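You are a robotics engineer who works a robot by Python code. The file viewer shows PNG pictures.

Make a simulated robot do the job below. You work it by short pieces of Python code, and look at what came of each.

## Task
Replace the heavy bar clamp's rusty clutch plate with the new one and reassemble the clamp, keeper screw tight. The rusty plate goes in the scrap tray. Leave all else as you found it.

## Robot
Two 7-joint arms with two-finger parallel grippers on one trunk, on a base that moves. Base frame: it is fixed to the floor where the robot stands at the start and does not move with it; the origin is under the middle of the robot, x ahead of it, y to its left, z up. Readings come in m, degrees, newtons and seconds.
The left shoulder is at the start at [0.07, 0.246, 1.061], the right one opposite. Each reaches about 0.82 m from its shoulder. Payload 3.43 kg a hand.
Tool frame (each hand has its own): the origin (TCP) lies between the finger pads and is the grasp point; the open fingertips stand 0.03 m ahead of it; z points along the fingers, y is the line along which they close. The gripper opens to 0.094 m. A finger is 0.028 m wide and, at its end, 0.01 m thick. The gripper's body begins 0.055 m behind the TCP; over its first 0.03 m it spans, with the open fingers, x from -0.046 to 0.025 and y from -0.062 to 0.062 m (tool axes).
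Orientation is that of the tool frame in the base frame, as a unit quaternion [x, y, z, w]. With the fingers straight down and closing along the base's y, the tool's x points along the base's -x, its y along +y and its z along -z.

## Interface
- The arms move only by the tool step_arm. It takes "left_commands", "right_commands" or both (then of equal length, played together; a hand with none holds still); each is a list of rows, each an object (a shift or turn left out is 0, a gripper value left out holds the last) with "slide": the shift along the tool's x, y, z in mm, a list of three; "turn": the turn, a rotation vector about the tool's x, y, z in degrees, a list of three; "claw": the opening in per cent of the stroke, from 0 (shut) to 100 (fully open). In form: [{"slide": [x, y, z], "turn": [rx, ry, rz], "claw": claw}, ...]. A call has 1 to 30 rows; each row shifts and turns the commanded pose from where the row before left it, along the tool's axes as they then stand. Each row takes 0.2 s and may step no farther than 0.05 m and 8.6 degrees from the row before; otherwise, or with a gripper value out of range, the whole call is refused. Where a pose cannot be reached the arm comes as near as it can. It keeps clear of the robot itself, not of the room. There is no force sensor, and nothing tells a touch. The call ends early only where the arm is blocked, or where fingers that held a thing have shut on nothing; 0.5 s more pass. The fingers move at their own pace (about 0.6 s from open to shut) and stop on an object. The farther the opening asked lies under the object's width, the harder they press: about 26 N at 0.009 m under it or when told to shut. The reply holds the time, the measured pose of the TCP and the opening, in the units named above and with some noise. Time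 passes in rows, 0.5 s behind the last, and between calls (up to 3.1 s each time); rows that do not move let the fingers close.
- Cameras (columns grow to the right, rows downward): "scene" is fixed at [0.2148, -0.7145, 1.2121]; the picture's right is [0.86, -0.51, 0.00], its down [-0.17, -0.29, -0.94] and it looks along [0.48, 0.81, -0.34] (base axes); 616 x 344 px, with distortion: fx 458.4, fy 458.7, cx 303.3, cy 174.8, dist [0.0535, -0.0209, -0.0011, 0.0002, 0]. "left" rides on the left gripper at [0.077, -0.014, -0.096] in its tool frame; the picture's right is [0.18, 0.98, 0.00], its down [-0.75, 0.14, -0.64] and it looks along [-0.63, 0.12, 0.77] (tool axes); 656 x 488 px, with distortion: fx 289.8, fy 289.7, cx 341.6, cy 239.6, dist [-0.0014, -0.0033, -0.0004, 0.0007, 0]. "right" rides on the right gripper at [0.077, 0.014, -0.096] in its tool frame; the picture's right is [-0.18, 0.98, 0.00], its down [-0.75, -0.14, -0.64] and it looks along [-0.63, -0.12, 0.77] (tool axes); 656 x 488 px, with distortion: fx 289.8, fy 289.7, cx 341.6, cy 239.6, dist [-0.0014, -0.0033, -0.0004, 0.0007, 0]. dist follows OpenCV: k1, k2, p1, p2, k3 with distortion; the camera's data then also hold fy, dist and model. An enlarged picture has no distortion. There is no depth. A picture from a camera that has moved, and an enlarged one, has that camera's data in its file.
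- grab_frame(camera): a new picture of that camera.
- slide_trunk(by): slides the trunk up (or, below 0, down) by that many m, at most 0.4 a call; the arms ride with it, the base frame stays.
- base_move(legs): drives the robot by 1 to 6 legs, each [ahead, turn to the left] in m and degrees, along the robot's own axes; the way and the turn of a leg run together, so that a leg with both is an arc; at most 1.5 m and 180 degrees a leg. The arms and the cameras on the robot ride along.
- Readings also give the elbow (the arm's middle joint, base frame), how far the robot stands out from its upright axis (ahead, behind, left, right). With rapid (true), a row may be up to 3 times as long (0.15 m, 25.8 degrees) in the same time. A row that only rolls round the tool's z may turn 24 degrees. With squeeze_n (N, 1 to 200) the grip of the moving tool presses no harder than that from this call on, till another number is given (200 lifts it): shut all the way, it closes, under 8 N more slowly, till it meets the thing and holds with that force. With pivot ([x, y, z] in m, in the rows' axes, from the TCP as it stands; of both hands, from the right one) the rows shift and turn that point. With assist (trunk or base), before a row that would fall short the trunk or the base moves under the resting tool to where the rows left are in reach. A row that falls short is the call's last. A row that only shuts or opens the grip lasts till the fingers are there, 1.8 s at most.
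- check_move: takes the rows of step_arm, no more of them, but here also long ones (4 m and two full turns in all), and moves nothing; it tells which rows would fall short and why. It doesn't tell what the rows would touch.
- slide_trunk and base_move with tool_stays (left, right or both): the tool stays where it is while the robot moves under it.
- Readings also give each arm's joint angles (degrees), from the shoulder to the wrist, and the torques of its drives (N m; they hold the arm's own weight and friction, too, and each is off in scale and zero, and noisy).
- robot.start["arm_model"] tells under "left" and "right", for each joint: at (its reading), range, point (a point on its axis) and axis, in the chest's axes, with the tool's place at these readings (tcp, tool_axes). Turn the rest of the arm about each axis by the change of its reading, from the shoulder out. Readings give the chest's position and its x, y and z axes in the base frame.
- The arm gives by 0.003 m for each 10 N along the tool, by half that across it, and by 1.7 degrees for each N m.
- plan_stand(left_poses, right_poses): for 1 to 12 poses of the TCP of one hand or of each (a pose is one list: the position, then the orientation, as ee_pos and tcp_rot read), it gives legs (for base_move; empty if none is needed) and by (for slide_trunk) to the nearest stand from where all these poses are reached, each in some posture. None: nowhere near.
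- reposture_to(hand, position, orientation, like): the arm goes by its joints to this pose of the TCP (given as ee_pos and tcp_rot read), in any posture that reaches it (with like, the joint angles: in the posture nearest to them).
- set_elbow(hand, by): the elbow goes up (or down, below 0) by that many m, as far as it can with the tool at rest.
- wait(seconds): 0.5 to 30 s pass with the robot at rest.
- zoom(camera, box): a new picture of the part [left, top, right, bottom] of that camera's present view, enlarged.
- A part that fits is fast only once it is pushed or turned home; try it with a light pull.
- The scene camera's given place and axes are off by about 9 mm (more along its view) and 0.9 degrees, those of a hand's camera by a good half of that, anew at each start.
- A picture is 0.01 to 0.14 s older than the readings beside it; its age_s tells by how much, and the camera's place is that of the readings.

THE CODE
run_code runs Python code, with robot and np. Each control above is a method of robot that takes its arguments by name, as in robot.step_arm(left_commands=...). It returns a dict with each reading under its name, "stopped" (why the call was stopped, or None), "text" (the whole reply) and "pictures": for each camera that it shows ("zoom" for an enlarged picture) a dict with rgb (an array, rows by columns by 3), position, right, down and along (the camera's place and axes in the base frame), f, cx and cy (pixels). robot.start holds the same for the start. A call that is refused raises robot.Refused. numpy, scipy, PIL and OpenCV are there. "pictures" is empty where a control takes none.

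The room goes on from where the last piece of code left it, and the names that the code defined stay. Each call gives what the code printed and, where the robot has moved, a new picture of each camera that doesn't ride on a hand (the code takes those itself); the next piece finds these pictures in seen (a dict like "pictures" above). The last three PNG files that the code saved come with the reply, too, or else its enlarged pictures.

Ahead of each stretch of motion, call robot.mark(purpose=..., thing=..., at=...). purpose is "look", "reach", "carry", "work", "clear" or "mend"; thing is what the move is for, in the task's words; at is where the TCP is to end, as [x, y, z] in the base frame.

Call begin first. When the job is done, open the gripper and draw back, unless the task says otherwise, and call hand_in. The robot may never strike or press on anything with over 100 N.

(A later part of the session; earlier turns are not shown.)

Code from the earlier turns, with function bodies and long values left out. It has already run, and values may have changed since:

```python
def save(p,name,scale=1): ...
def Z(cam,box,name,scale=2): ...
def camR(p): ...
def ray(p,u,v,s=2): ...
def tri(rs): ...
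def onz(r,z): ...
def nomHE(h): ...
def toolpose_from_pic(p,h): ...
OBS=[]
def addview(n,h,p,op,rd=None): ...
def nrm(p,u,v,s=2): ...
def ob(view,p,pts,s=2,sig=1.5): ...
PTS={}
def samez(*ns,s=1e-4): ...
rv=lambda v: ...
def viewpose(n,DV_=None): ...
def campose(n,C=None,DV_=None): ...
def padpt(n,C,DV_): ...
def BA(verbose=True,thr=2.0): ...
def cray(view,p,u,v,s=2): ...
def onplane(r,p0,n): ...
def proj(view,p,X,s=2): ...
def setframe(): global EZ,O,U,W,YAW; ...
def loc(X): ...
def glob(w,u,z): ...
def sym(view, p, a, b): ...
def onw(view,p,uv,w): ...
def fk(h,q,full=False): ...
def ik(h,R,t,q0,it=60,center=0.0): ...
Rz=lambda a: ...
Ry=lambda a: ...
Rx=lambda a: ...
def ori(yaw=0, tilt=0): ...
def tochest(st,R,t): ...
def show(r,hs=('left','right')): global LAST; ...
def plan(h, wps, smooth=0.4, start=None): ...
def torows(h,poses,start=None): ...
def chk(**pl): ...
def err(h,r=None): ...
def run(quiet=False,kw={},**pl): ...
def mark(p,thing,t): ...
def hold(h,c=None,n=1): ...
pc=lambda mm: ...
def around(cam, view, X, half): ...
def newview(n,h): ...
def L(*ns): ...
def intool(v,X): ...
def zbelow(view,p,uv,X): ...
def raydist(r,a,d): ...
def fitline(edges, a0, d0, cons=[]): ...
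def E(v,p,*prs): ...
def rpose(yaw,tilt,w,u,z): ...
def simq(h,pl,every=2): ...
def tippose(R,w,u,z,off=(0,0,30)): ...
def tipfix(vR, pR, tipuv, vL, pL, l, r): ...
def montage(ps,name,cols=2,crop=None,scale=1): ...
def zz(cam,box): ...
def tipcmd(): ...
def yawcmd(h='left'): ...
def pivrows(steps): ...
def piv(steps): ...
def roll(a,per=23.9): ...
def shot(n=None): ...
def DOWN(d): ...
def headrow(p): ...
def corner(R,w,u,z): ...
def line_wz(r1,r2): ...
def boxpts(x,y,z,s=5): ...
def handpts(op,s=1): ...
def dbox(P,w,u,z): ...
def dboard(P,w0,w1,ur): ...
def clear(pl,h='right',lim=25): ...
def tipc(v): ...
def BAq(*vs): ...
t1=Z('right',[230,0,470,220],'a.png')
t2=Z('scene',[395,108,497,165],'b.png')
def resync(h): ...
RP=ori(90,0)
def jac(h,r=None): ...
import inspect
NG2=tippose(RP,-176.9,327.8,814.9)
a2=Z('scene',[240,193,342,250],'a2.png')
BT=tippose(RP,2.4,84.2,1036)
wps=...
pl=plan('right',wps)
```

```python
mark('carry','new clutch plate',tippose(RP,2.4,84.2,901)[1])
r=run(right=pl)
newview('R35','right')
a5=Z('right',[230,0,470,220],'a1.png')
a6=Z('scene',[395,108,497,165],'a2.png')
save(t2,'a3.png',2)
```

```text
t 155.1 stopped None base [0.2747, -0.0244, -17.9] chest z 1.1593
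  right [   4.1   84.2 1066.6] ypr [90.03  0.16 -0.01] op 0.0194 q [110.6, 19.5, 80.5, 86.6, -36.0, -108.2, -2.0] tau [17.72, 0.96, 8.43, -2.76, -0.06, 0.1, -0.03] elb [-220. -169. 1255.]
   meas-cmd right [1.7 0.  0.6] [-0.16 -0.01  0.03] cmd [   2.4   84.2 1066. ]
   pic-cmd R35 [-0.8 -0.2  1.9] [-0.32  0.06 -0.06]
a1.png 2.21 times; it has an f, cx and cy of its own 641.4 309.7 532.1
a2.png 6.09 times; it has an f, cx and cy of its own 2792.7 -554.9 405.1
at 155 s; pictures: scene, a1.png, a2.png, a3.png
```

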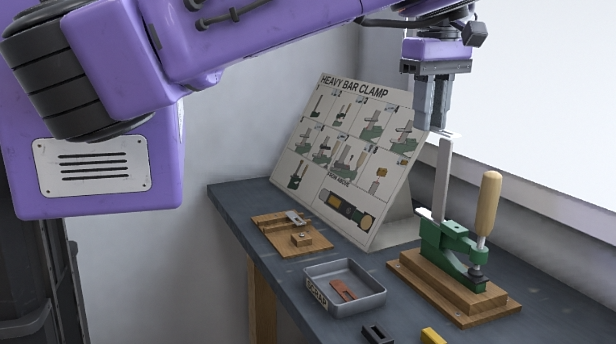

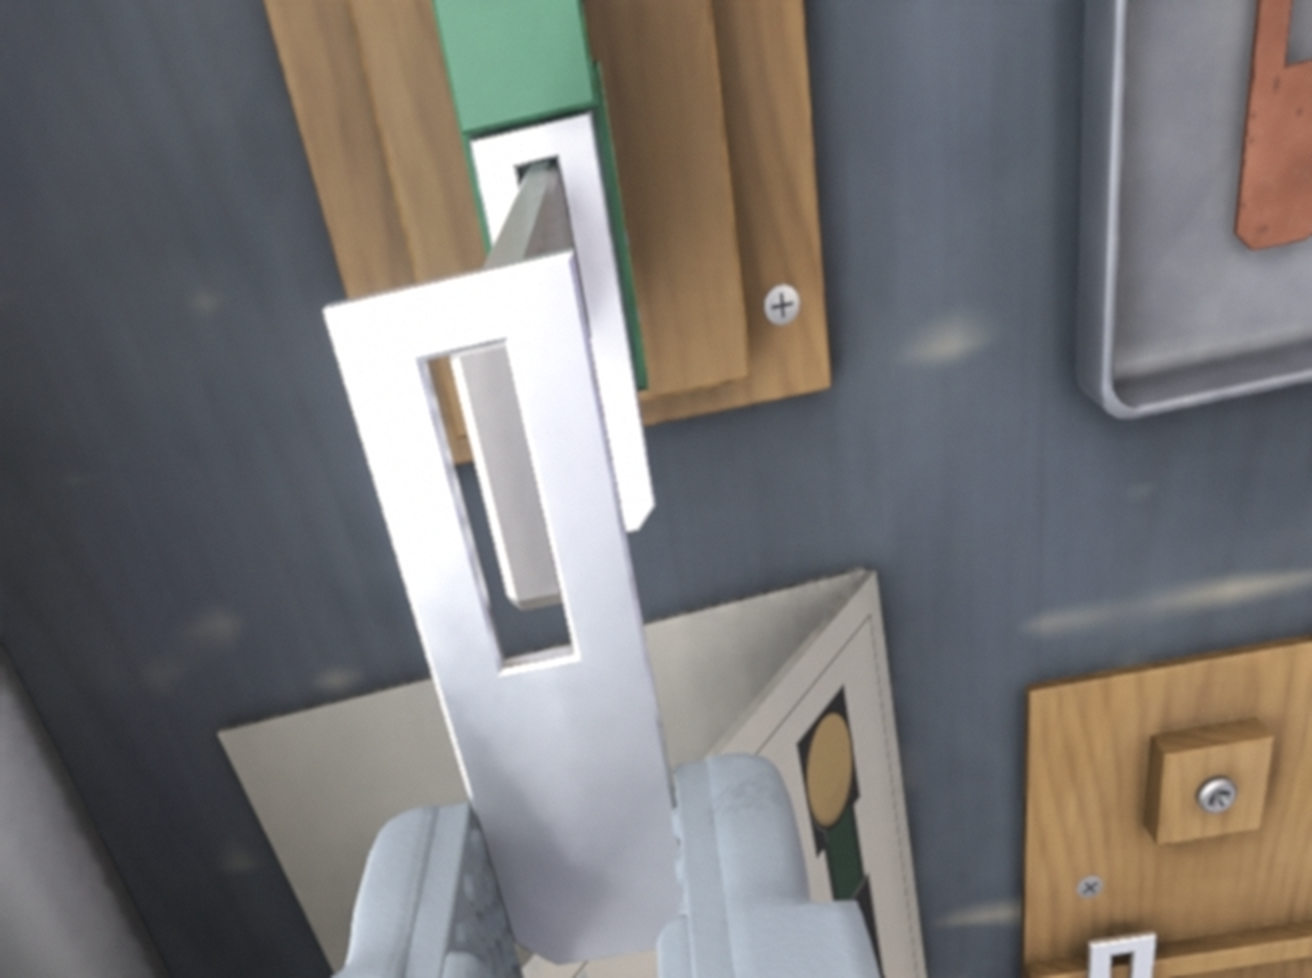

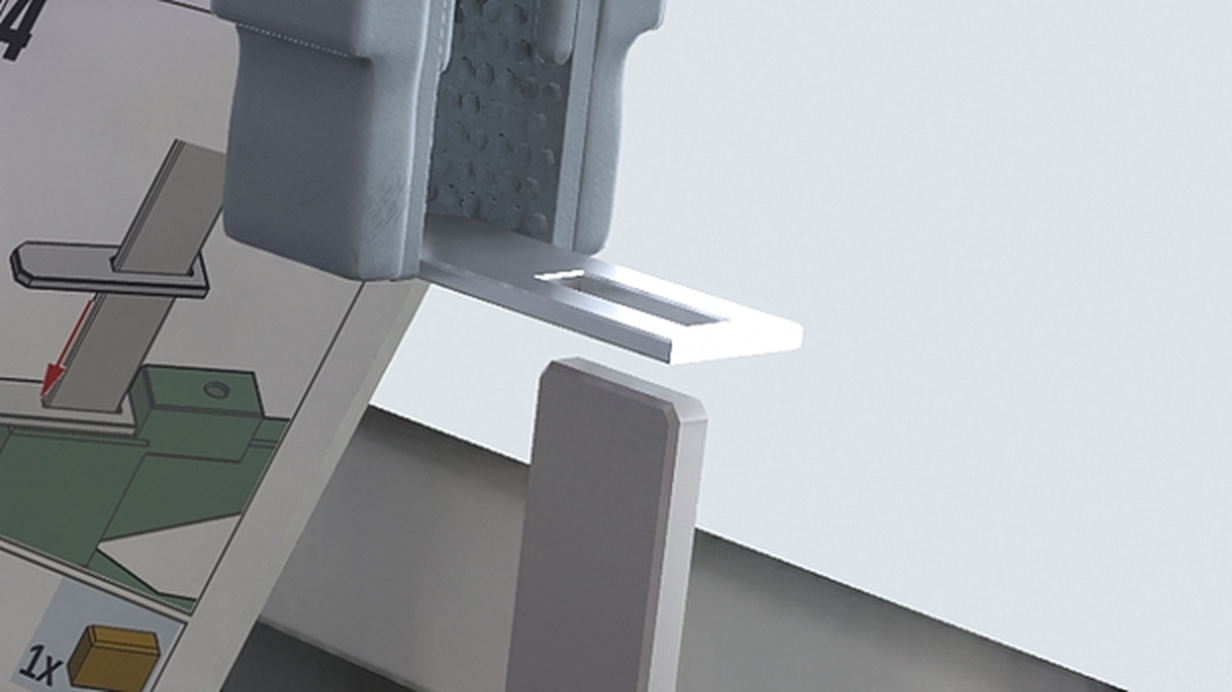

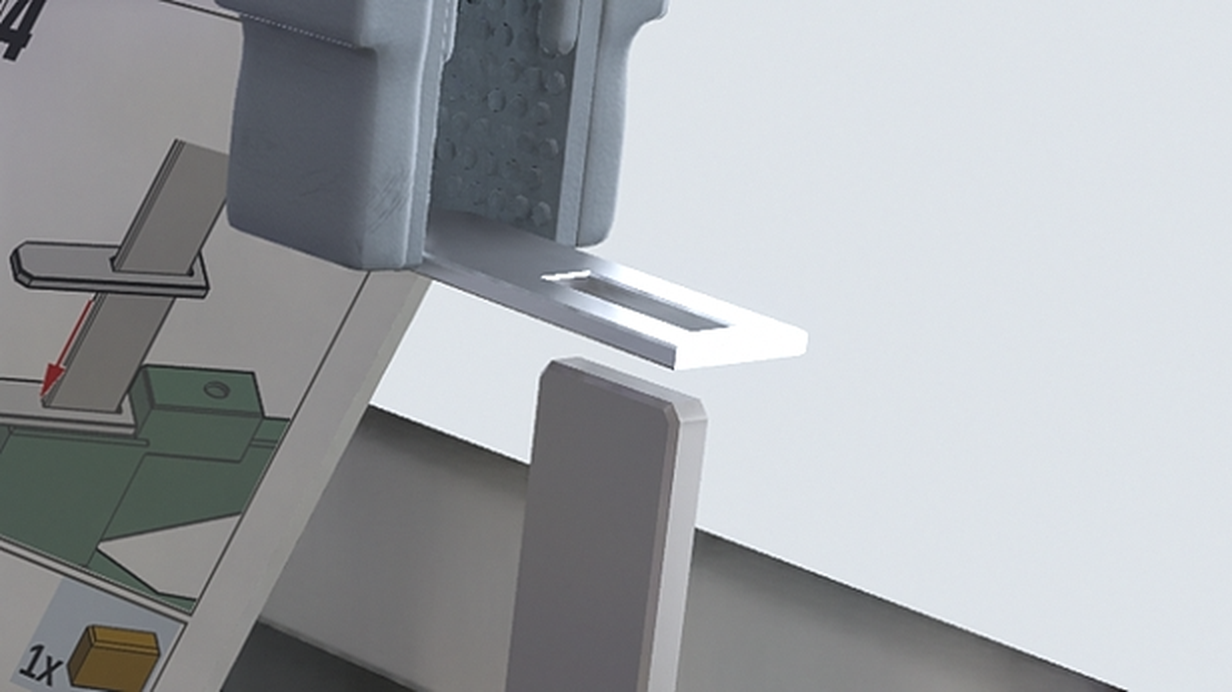

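```python
for n in ['btFR','btBR','btFL','btBL','bsFR','bsBR','ssL','ssR','ssBL','bdR','jawFLt','hs1','hs2','hbBR']:
    try: print(n, loc(PTS[n]).round(1), proj('R35',a5,PTS[n]).round(0), proj('S',a6,PTS[n]).round(0))
    except Exception as e: print(n,e)
print([ (o[0],o[1]) for o in OBS if o[0] in ('R24','R25','R26','R27','R23','R22')])
b1_=Z('right',[280,50,370,160],'a1.png')
```

```text
btFR [   0.3   32.  1030.2] [[508. 345.]] [[672. 401.]]
btBR [   4.4   32.1 1030.2] [[463. 356.]] [[698. 397.]]
btFL [   0.4   53.4 1030.2] [[561. 590.]] [[552. 359.]]
btBL [   4.6   53.5 1030.1] [[519. 599.]] [[579. 356.]]
bsFR [   0.2   30.3 1028.4] [[506. 319.]] [[679. 419.]]
bsBR [   4.5   30.3 1028.3] [[458. 329.]] [[707. 416.]]
ssL [-42.4  72.9 810.4] [[783. 304.]] [[  35. 1913.]]
ssR [-42.5 -67.  810.4] [[ 694. -648.]] [[ 753. 2490.]]
ssBL [ 47.8  72.8 809.9] [[412. 383.]] [[ 555. 1785.]]
bdR [-57.8 149.9 811.5] [[871. 614.]] [[-361. 1681.]]
jawFLt [ -9.6  66.3 895.8] [[650. 388.]] [[ 318. 1323.]]
hs1 [-121.9  253.1  806.3] [[1092.  886.]] [[-1053.  1502.]]
hs2 [-151.7  348.1  806.3] [[1164. 1094.]] [[-1447.  1305.]]
hbBR [-102.4  183.3  805.5] [[1032.  691.]] [[-737. 1676.]]
[('R23', 'hs1'), ('R23', 'np1'), ('R23', 'np2'), ('R23', 'hbFL'), ('R23', '@R23:++'), ('R23', '@R23:+-'), ('R23', 'np3'), ('R23', 'np4'), ('R23', 'tp1'), ('R23', 'tp2'), ('R27', 'ssL'), ('R27', 'ssBL'), ('R27', 'bdR'), ('R27', 'jawFLt'), ('R27', 'btFR'), ('R27', 'btBR'), ('R27', 'bsFR'), ('R27', 'bsBR'), ('R27', 'hbBR'), ('R25', 'ssL'), ('R25', 'ssBL'), ('R25', 'jawFLt'), ('R22', 'ssL'), ('R22', 'bdR'), ('R22', 'jawFLt'), ('R22', 'hs1'), ('R22', 'hbBR'), ('R22', '@R22:++'), ('R22', '@R22:+-'), ('R22', 'tq1'), ('R22', 'tq2')]
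a1.png 4.43 times; it has an f, cx and cy of its own 1284.9 401.9 841.6
at 155 s; pictures: a1.png
```

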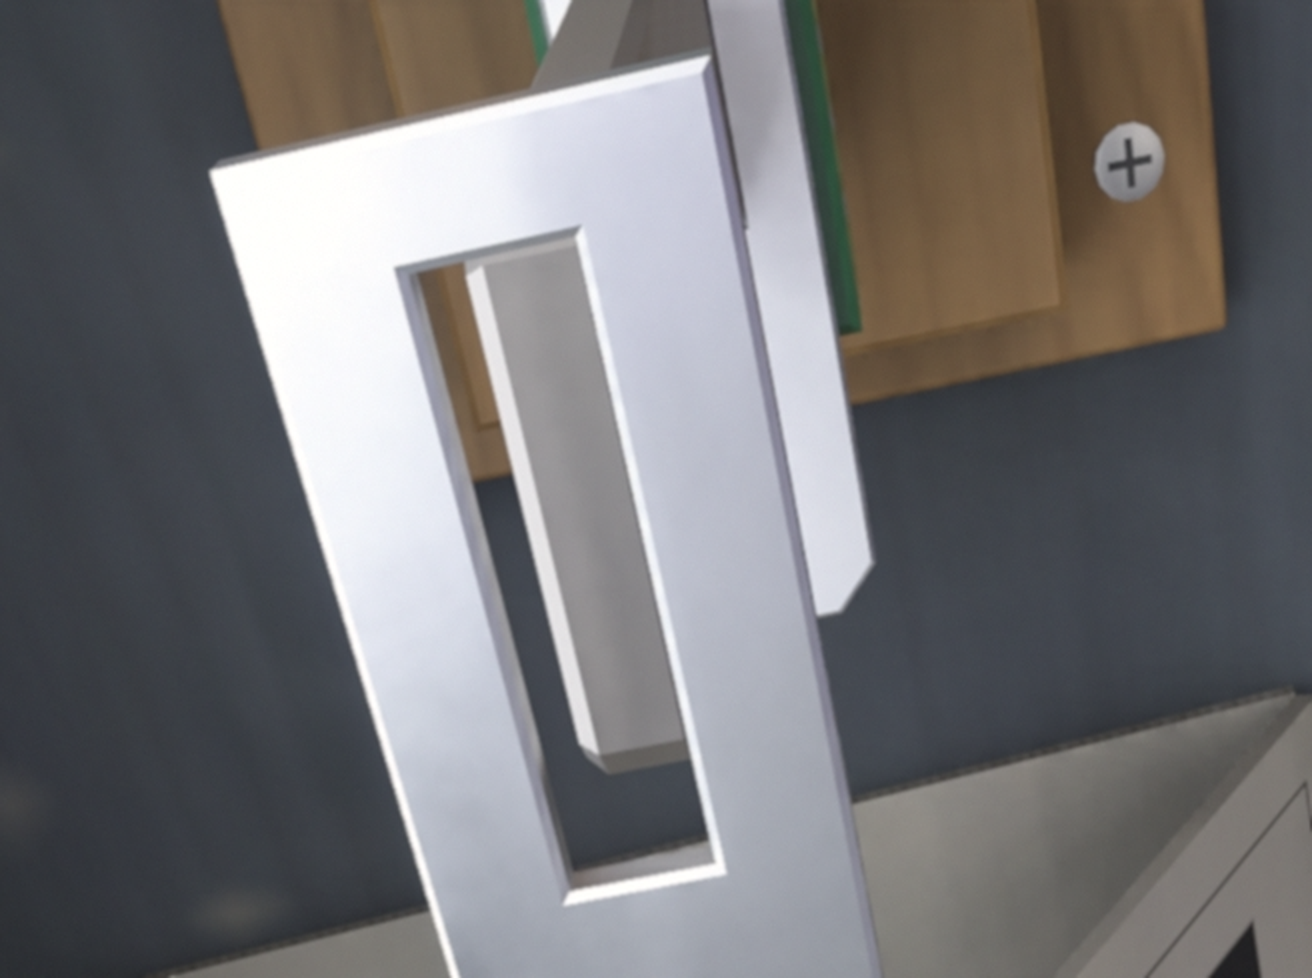

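```python
ob('R35',b1_,{'btBR':(482,263,3),'btBL':(599,755,3),'ssL':(1130,163,3),'jawFLt':(862,329,4),'nsBR':(395,267,3),'nsFR':(581,226,3),'nsFL':(725,874,3),'nsBL':(562,904,3),'ncF':(707,57,3)})
ob('R35',a5,{'hs1':(1089,887),'hbBR':(1029,690,2.5),'@R35:++':(675,765),'@R35:+-':(468,803)})
ob('S',a6,{'nsFR':(688,325,2),'nsBR':(733,319,3),'nsFL':(534,277,3),'nsBL':(583,271,3),'ncF':(669,341,2)})
BAq('R35'); print(tipc('R35')); L('nsFR','nsBR','nsFL','nsBL','ncF','btFR','btBR','btFL','btBL')
sc=np.mean([loc(PTS[n]) for n in ('nsFR','nsBR','nsFL','nsBL')],0); bc=np.mean([loc(PTS[n]) for n in ('btFR','btBR','btFL','btBL')],0)
print(sc,bc)
```

```text
rms 0.4360385475494174 cost 100.36081696051617
  big R1 bd4R [-2.2 -1.6]
pad [-0.24  0.82 -0.08] [] +- [0.06 0.04 0.34] []
R35 [-0.21  0.08 -0.09] [-0.02  0.03  0.04]
[   2.6   84.  1037.1]
nsFR [  -1.1   29.7 1040.4]
nsBR [   6.5   29.8 1040.3]
nsFL [  -1.2   56.7 1040. ]
nsBL [   6.5   56.7 1040.1]
ncF [  -7.2   25.2 1040. ]
btFR [   0.3   32.  1030.2]
btBR [   4.4   32.  1030.2]
btFL [   0.4   53.5 1030.2]
btBL [   4.6   53.6 1030. ]
[   2.675   43.225 1040.2  ] [   2.425   42.775 1030.15 ]
at 155 s; pictures: none, as the robot has not moved
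```

```python
r=run(right=plan('right',[(*tippose(RP,2.15,83.75,1032),20),(*tippose(RP,2.15,83.75,1020),20)]))
newview('R36','right')
a7=Z('right',[280,50,370,160],'a1.png')
a8=Z('scene',[395,108,497,165],'a2.png')
a9=Z('right',[230,0,470,220],'a3.png')
```

```text
t 156.9 stopped None base [0.2747, -0.0244, -17.9] chest z 1.1593
  right [   3.3   84.4 1050.8] ypr [90.03  0.16 -0.01] op 0.0194 q [109.3, 19.8, 79.6, 87.7, -38.3, -105.9, -2.5] tau [17.63, 1.7, 8.59, -2.0, 0.03, 0.14, 0.03] elb [-216. -168. 1247.]
   meas-cmd right [1.1 0.7 0.8] [-0.16 -0.01  0.03] cmd [   2.2   83.7 1050. ]
   pic-cmd R36 [-0.4 -0.1  0.2] [-0.36  0.1  -0.  ]
a1.png 4.43 times; it has an f, cx and cy of its own 1284.9 401.9 841.6
a2.png 6.09 times; it has an f, cx and cy of its own 2792.7 -554.9 405.1
a3.png 2.21 times; it has an f, cx and cy of its own 641.4 309.7 532.1
at 157 s; pictures: scene, a1.png, a2.png, a3.png
```

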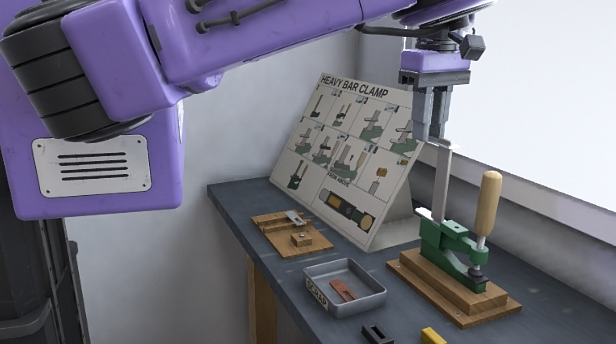

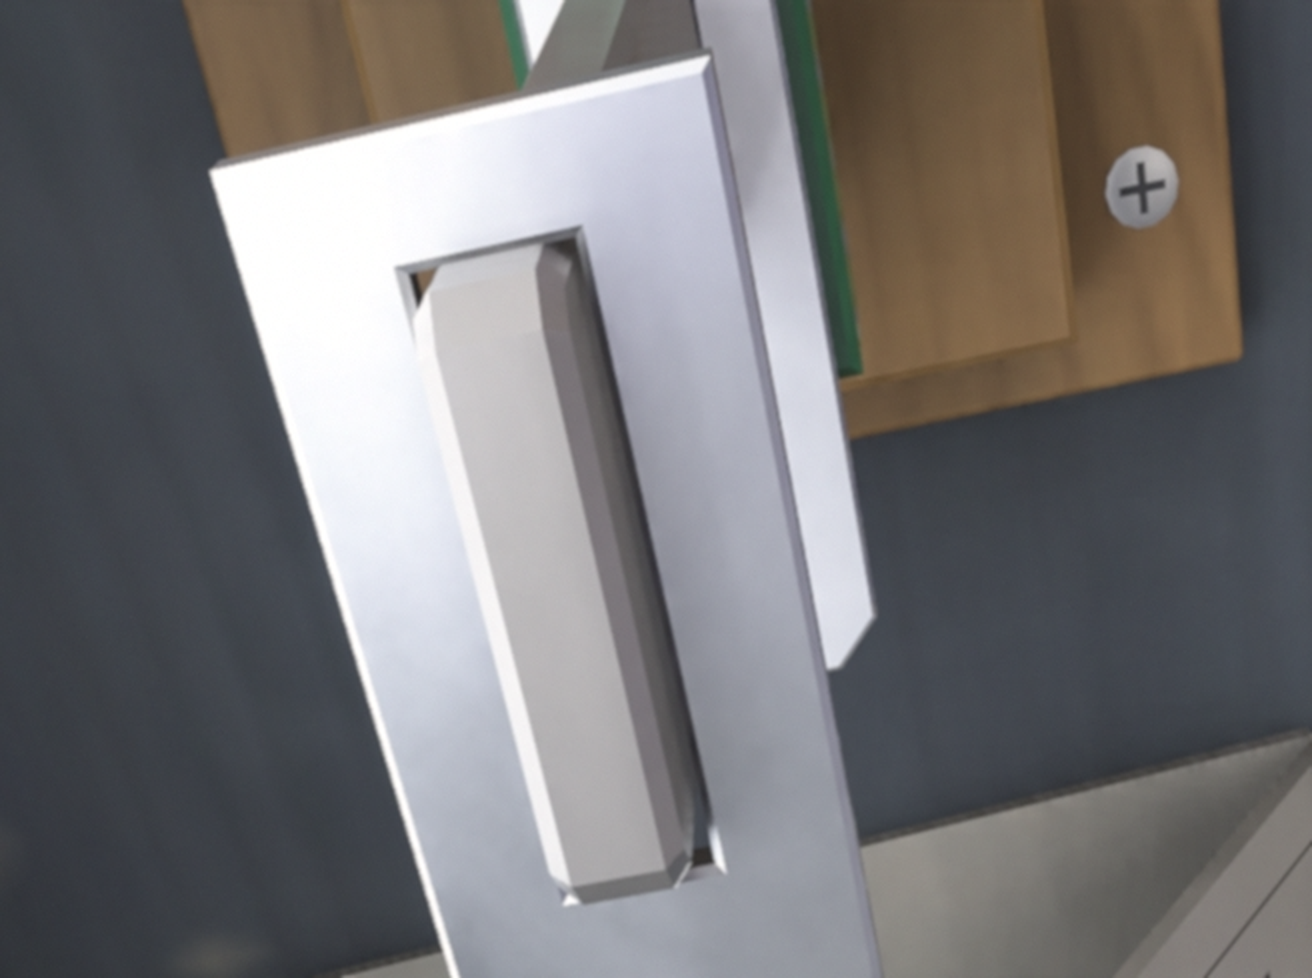

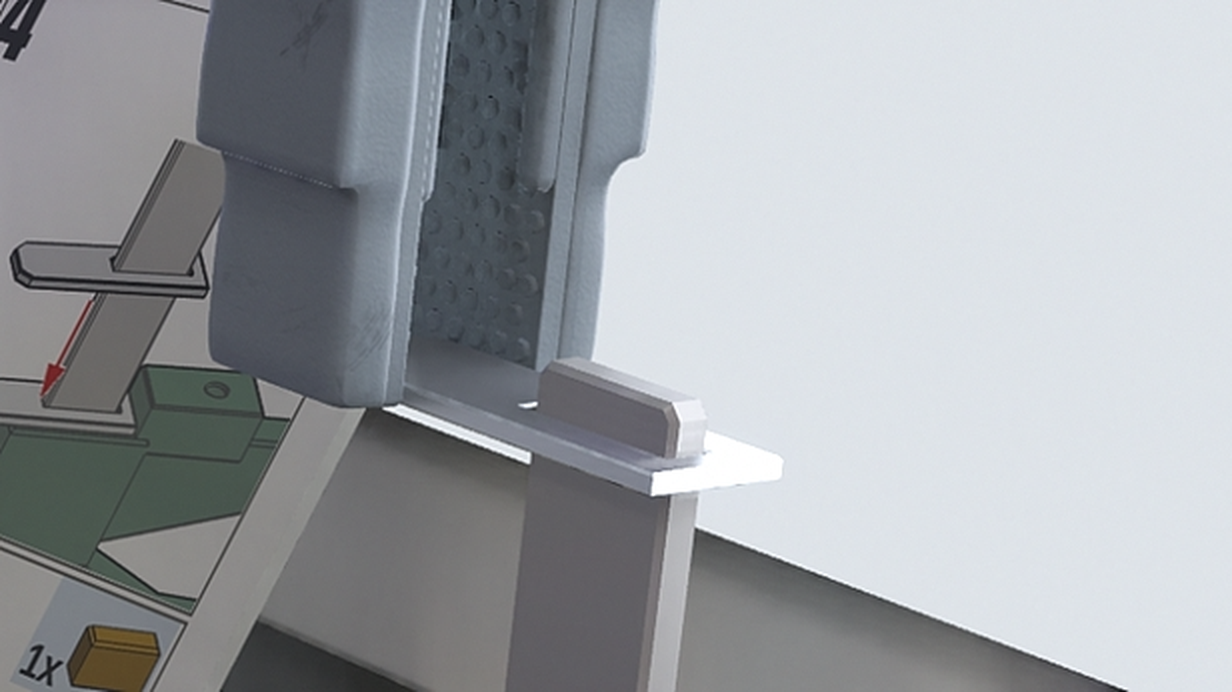

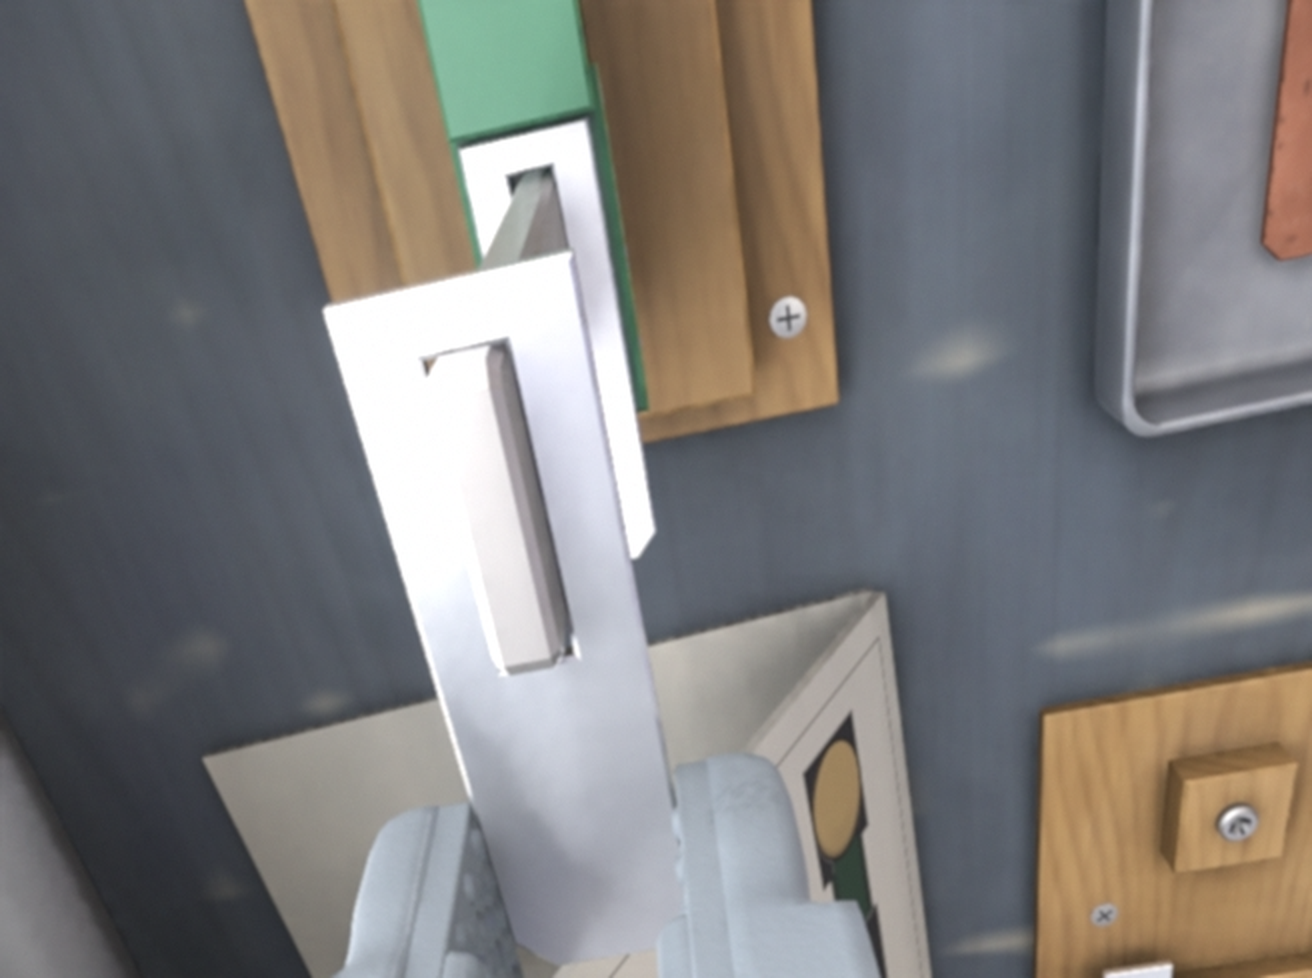

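```python
ob('R36',a7,{'btBR':(430,294,3),'btFR':(534,272,3),'btBL':(569,884,3),'btFL':(664,866,4),'ssL':(1142,187,3),'jawFLt':(862,373,4),'n2FR':(581,226,3),'n2cF':(707,57,3)})
ob('R36',a9,{'hs1':(1103,915),'hbBR':(1043,714,2.5),'@R36:++':(675,765),'@R36:+-':(468,803),'bdR':(884,592,3)} if False else {'hs1':(1103,915),'hbBR':(1043,714,2.5)})
ob('S',a8,{'n2cF':(650,473,2),'n2FR':(668,459,3)})
BAq('R36'); print(tipc('R36'))
def totool(v,n): return intool(v,PTS[n])
print(intool('R35',PTS['nsFR']))
Rv,tv=viewpose('R36')[:2]
print(Rv,tv)
```

```text
rms 0.5357161667395484 cost 144.75464940724186
  big R1 bd4R [-2.2 -1.6]
  big R36 btBR [0.3 4. ]
  big R36 btFR [1.3 2.4]
  big R36 btBL [-0.4 -3.4]
  big R36 btFL [-0.3 -2.2]
  big R36 jawFLt [-0.5 -2.3]
  big S n2FR [-2.4 -0.3]
pad [-0.23  0.82 -0.07] [] +- [0.06 0.04 0.34] []
R36 [ 0.35  1.87 -1.95] [-0.12  0.14  0.09]
[   2.5   85.7 1018.5]
[54.24  3.58 27.55]
[[-0.1077 -0.9942 -0.0049]
 [-0.9941  0.1077 -0.0081]
 [ 0.0086  0.004  -1.    ]] [ 0.7486 -0.2022  1.0485]
at 157 s; pictures: none, as the robot has not moved
```

```python
OBS[:]=[o for o in OBS if not (o[0]=='R36' and o[1] in('btBR','btFR')) and o[1]!='n2FR']
ob('R36',a7,{'bsBR':(430,294,3),'bsFR':(534,272,3)})
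BAq('R36'); print(tipc('R36'))
SLOT={n:intool('R35',PTS[n]) for n in ('nsFR','nsBR','nsFL','nsBL')}
def slotc(v,S=None):
    S=S or SLOT
    Rv,tv=viewpose(v)[:2]
    P=np.array([loc(tv+Rv@(np.array(x)/1000)) for x in S.values()])
    return P.mean(0).round(2)
print(slotc('R35'),slotc('R36'), np.mean([loc(PTS[n]) for n in ('btFR','btBR','btFL','btBL')],0))
```

```text
rms 0.43656850298768163 cost 102.79572422984677
  big R1 bd4R [-2.2 -1.6]
pad [-0.24  0.82 -0.09] [] +- [0.06 0.04 0.34] []
R36 [-0.23  0.26  0.49] [ 0.02 -0.02  0.01]
[   2.2   84.1 1021. ]
[   2.7    43.22 1040.18] [   2.32   43.32 1024.12] [   2.425   42.775 1030.15 ]
at 157 s; pictures: none, as the robot has not moved
```

```python
r=run(right=plan('right',[(*tippose(RP,2.25,83.3,1012),30),(*tippose(RP,2.3,83.2,960),45)]))
newview('R37','right')
b7=Z('right',[230,0,470,220],'a1.png')
b8=Z('scene',[390,150,492,207],'a2.png')
for n in ['ssL','ssR','ssBL','bdR','jawFLt','hs1','hs2','hbBR','btFR','bsFR','btBR','bsBR','btFL','btBL']:
    print(n, proj('R37',b7,PTS[n]).round(0))
```

```text
t 159.4 stopped None base [0.2747, -0.0244, -17.9] chest z 1.1598
  right [  2.9  81.3 989.6] ypr [90.03  0.16 -0.01] op 0.0194 q [103.2, 20.3, 77.6, 89.7, -47.1, -99.4, -4.2] tau [18.05, 0.58, 8.67, -2.01, 0.0, -0.03, -0.04] elb [-208. -176. 1216.]
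   meas-cmd right [ 0.6 -1.9 -0.4] [-0.16 -0.01  0.03] cmd [  2.3  83.2 990. ]
   pic-cmd R37 [-0.1 -0.4 -0.2] [-0.35  0.06  0.02]
a1.png 2.21 times; it has an f, cx and cy of its own 641.4 309.7 532.1
a2.png 6.09 times; it has an f, cx and cy of its own 2792.7 -525.5 150.6
ssL [[826. 393.]]
ssR [[ 729. -867.]]
ssBL [[368. 486.]]
bdR [[924. 752.]]
jawFLt [[665. 538.]]
hs1 [[1171. 1045.]]
hs2 [[1243. 1260.]]
hbBR [[1111.  834.]]
btFR [[403. 797.]]
bsFR [[398. 739.]]
btBR [[308. 815.]]
bsBR [[301. 757.]]
btFL [[ 524. 1166.]]
btBL [[ 445. 1177.]]
at 159 s; pictures: scene, a1.png, a2.png
```

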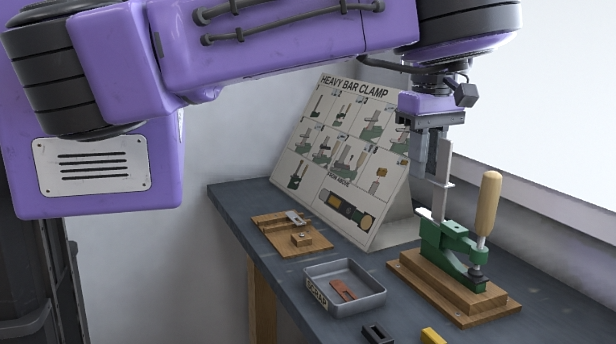

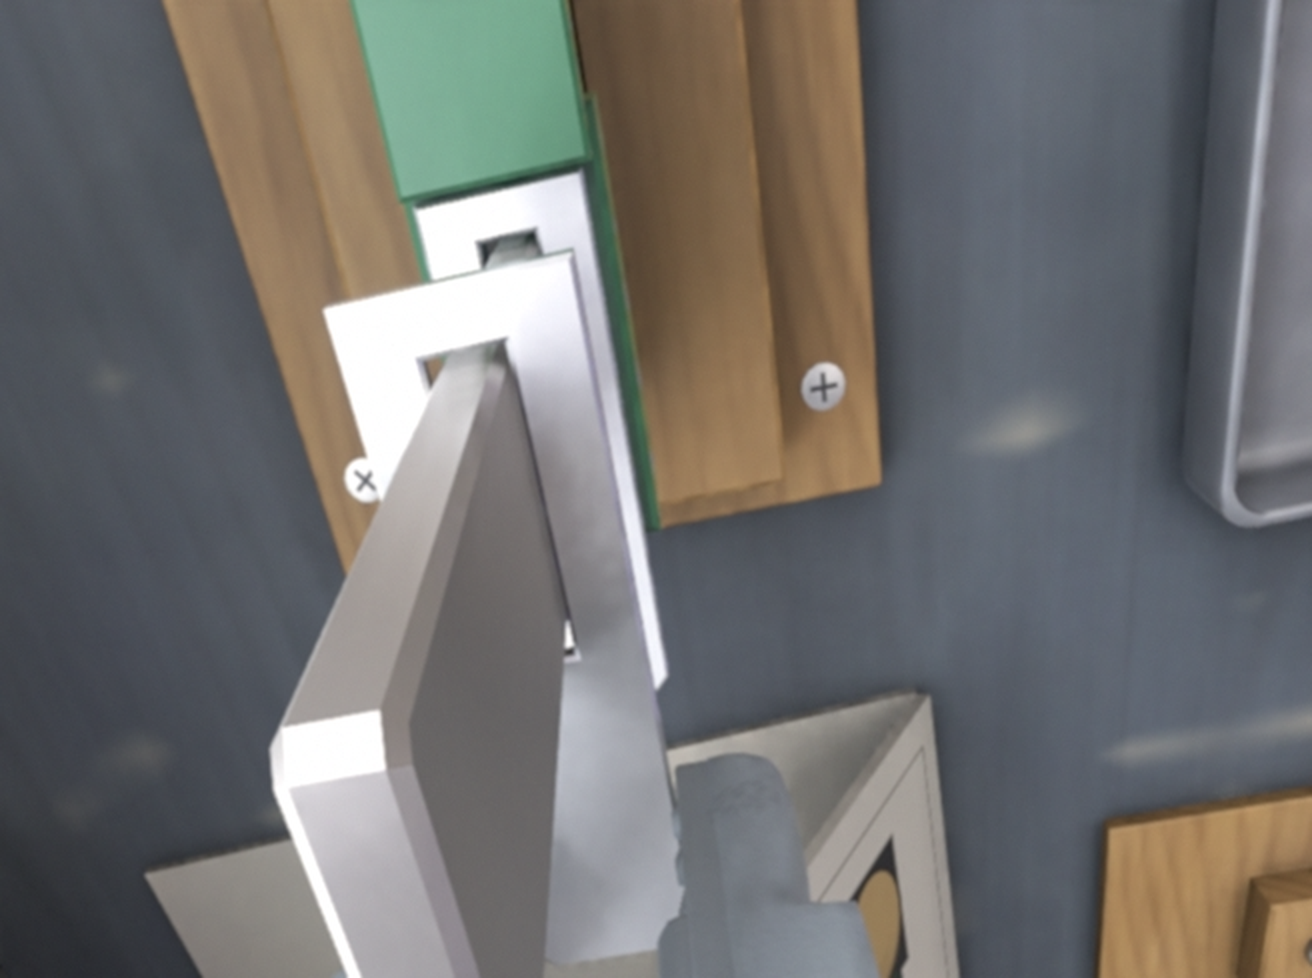

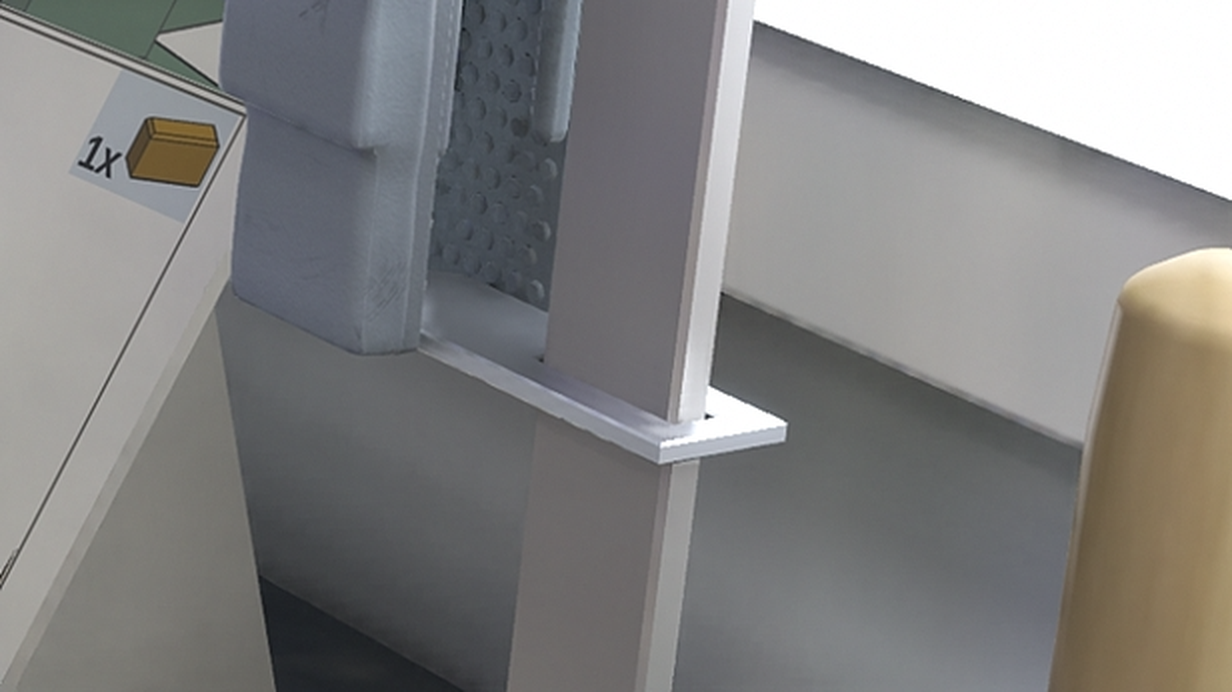

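```python
ob('R37',b7,{'ssL':(823,387),'ssBL':(365,480),'jawFLt':(661,529,2.5),'hbBR':(1107,827,2.5),'bsFR':(381,711,2.5),'bsBR':(284,728,2.5),'btFR':(386,771,2.5),'btBR':(289,788,2.5),'n3cF':(571,253,2)})
ob('S',b8,{'n3cF':(660,443,2)})
BAq('R37'); print(tipc('R37'), slotc('R37')); L('n3cF','n2cF','ncF')
```

```text
rms 0.4341313369323256 cost 105.38027752405388
  big R1 bd4R [-2.2 -1.6]
pad [-0.24  0.82 -0.11] [] +- [0.06 0.04 0.34] []
R37 [-0.32  1.08  0.5 ] [ 0.01 -0.    0.  ]
[  2.1  82.9 960.2] [  2.2   42.12 963.32]
n3cF [ -7.6  24.1 963.1]
n2cF [  -7.5   25.3 1023.8]
ncF [  -7.2   25.2 1040. ]
at 159 s; pictures: none, as the robot has not moved
```

```python
r=run(right=plan('right',[(*tippose(RP,2.55,83.8,952),30),(*tippose(RP,2.7,84.0,908),45),(*tippose(RP,2.7,84.0,902),15)]))
newview('R38','right')
c7=Z('right',[230,0,470,220],'a1.png')
c8=Z('scene',[385,183,487,240],'a2.png')
for n in ['ssL','ssR','ssBL','bdR','jawFLt','hs1','hs2','hbBR']:
    print(n, proj('R38',c7,PTS[n]).round(0))
```

```text
t 161.8 stopped None base [0.2747, -0.0244, -17.9] chest z 1.1596
  right [  1.   83.4 934.2] ypr [90.03  0.16 -0.01] op 0.0194 q [97.5, 19.8, 75.5, 89.7, -54.8, -93.7, -5.7] tau [17.78, 0.93, 8.39, -0.39, 0.15, 0.06, 0.07] elb [-205. -172. 1188.]
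   meas-cmd right [-1.7 -0.6  2.2] [-0.16 -0.01  0.03] cmd [  2.7  84.  932. ]
   pic-cmd R38 [-1.4  1.1  2. ] [-0.31  0.04  0.1 ]
a1.png 2.21 times; it has an f, cx and cy of its own 641.4 309.7 532.1
a2.png 6.10 times; it has an f, cx and cy of its own 2796.6 -496.3 -50.1
ssL [[863. 464.]]
ssR [[  759. -1244.]]
ssBL [[307. 573.]]
bdR [[972. 874.]]
jawFLt [[667. 692.]]
hs1 [[1244. 1185.]]
hs2 [[1312. 1405.]]
hbBR [[1186.  960.]]
at 162 s; pictures: scene, a1.png, a2.png
```

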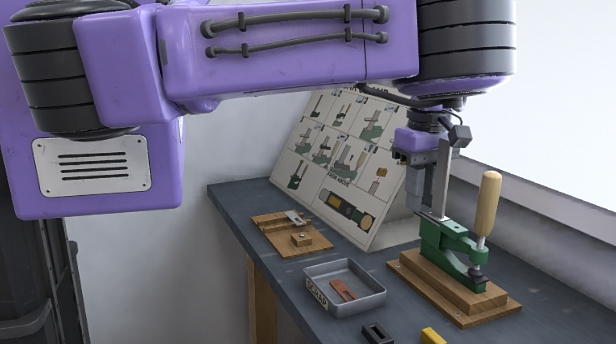

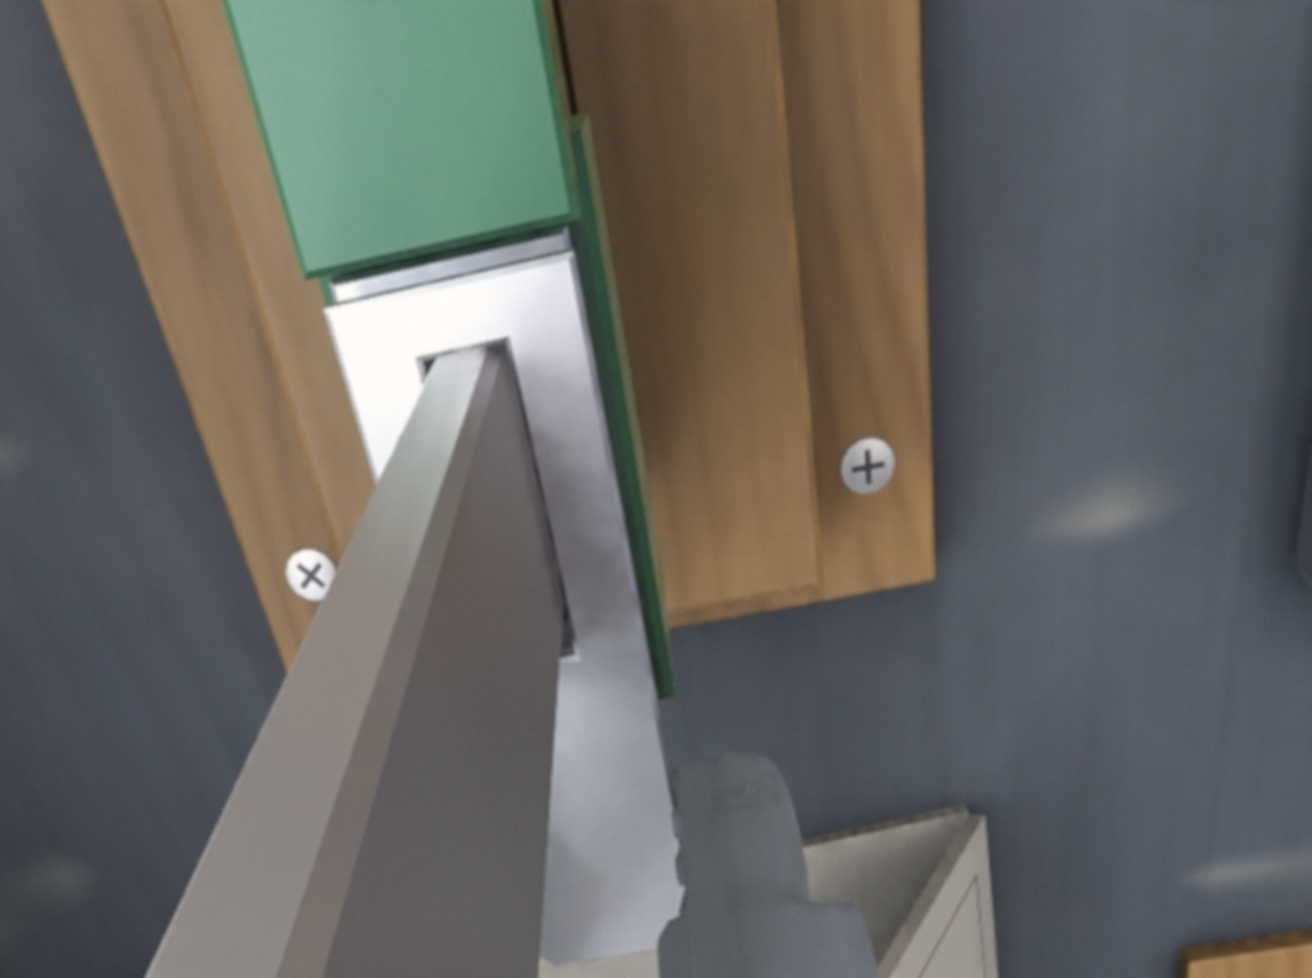

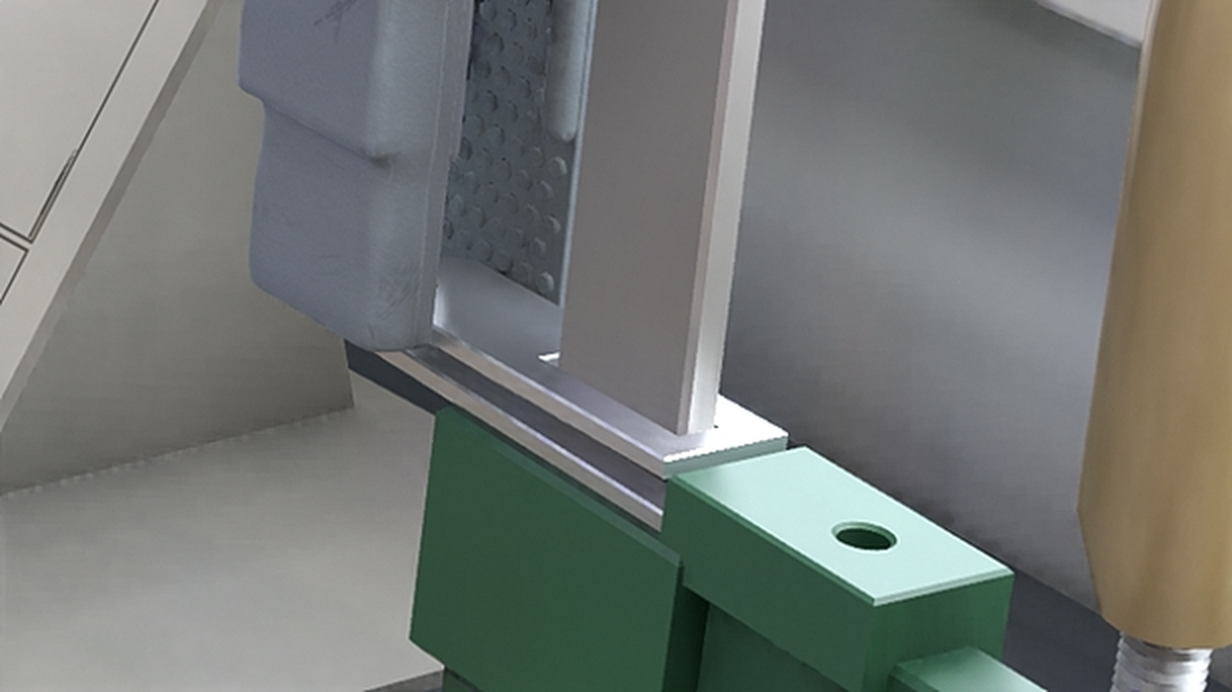

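```python
ob('R38',c7,{'ssL':(868,466),'ssBL':(311,575),'jawFLt':(675,696,2.5),'hbBR':(1188,955,2.5),'n4cF':(571,253,2),'@R38:++':(675,765,2.5)})
ob('S',c8,{'n4cF':(664,460,2),'@R38:++':(431,344,2.5)})
BAq('R38'); print(tipc('R38'), slotc('R38')); L('n4cF')
```

```text
rms 0.4376841792426536 cost 108.73218424981559
  big R1 bd4R [-2.2 -1.6]
  big R38 hbBR [0.4 2. ]
pad [-0.24  0.82 -0.11] [] +- [0.06 0.04 0.33] []
R38 [ 0.59 -0.5  -0.03] [ 0.04  0.01 -0.05]
[  1.7  83.7 904.1] [  1.9   42.88 907.12]
n4cF [ -7.9  24.9 906.4]
at 162 s; pictures: none, as the robot has not moved
```

```python
r=run(right=plan('right',[(*tippose(RP,3.1,84.0,899.4),10)]))
newview('R39','right')
d7=Z('right',[230,0,470,220],'a1.png')
d8=Z('scene',[385,183,487,240],'a2.png')
```

```text
t 162.8 stopped None base [0.2747, -0.0244, -17.9] chest z 1.1596
  right [  2.2  84.2 930.1] ypr [90.03  0.16 -0.01] op 0.0194 q [97.2, 19.6, 75.3, 89.3, -55.1, -93.3, -5.9] tau [17.97, 0.08, 8.55, -1.21, -0.07, 0.07, 0.01] elb [-204. -170. 1187.]
   meas-cmd right [-0.9  0.2  0.7] [-0.16 -0.01  0.03] cmd [  3.1  84.  929.4]
   pic-cmd R39 [-1.  -1.8  1. ] [-0.33  0.03 -0.04]
a1.png 2.21 times; it has an f, cx and cy of its own 641.4 309.7 532.1
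a2.png 6.10 times; it has an f, cx and cy of its own 2796.6 -496.3 -50.1
at 163 s; pictures: scene, a1.png, a2.png
```

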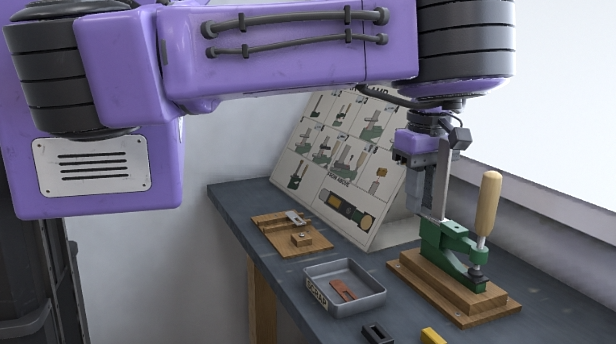

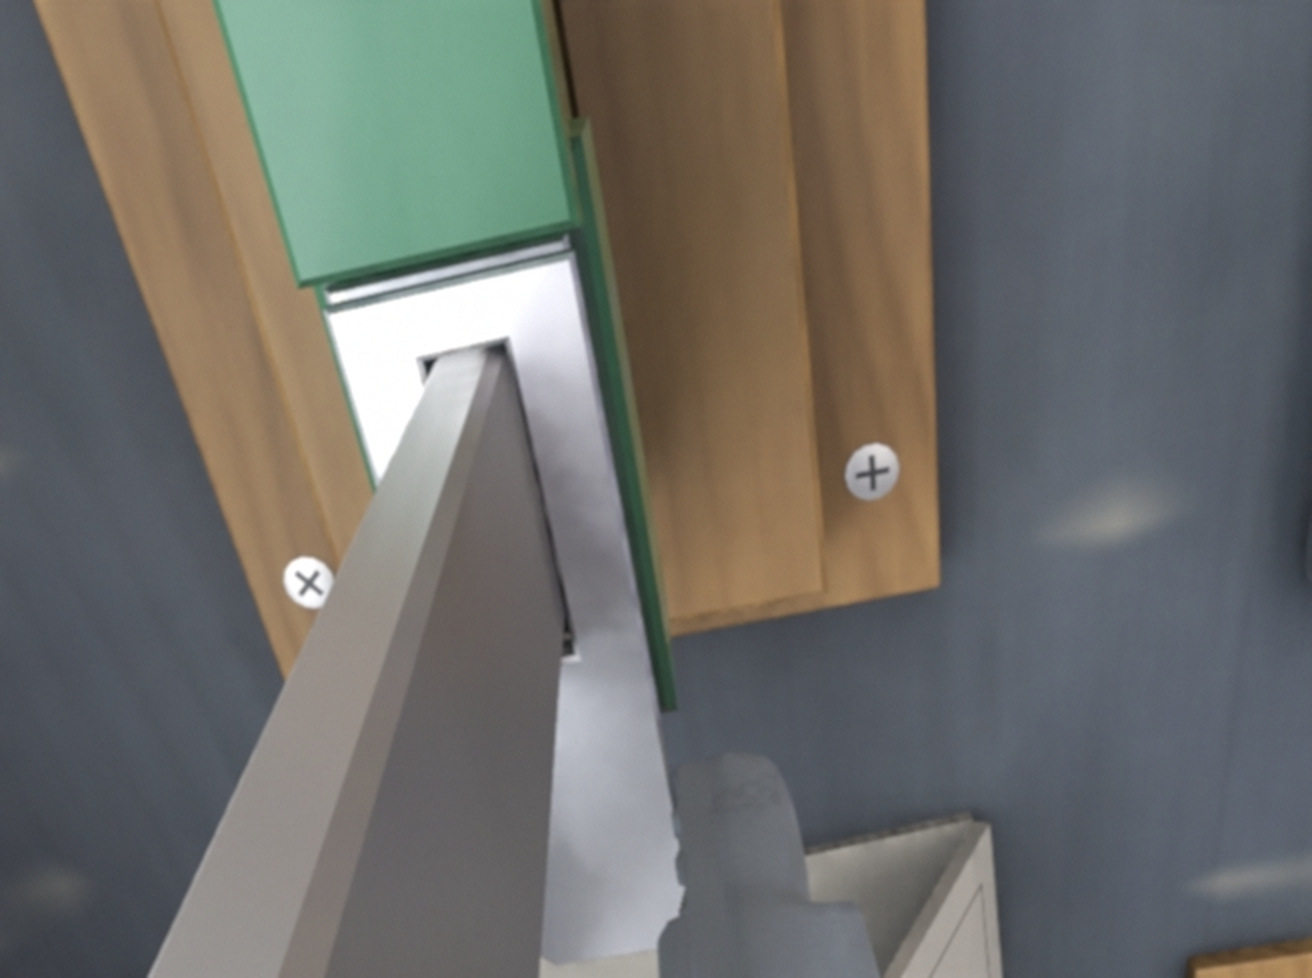

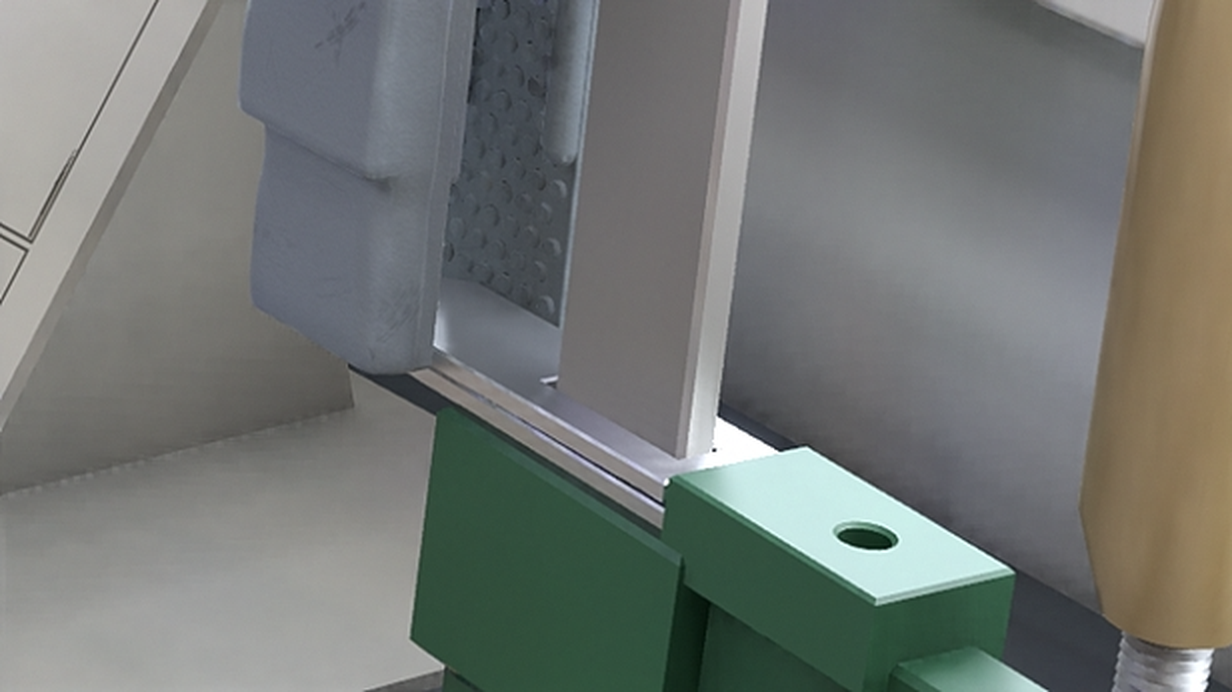

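```python
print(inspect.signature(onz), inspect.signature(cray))
e1=Z('scene',[240,193,342,250],'a1.png')
for uv in [(685,386),(801,364),(406,434),(523,410)]:
    print(uv, loc(onz('S',a2,uv,0.8183)) if False else '')
print([n for n in PTS.keys() if n[0] in 't'])
L('tp1','tp2','tq1','tq2')
for n in ('np1','np2'): print(proj('S',a2,PTS[n]))
```

```text
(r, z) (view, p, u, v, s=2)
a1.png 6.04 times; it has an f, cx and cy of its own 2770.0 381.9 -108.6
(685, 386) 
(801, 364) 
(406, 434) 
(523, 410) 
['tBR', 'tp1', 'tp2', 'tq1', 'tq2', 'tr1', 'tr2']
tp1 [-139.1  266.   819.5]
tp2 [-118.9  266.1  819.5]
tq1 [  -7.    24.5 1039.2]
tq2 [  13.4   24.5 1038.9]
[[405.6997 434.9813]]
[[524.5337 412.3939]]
at 163 s; pictures: a1.png
```

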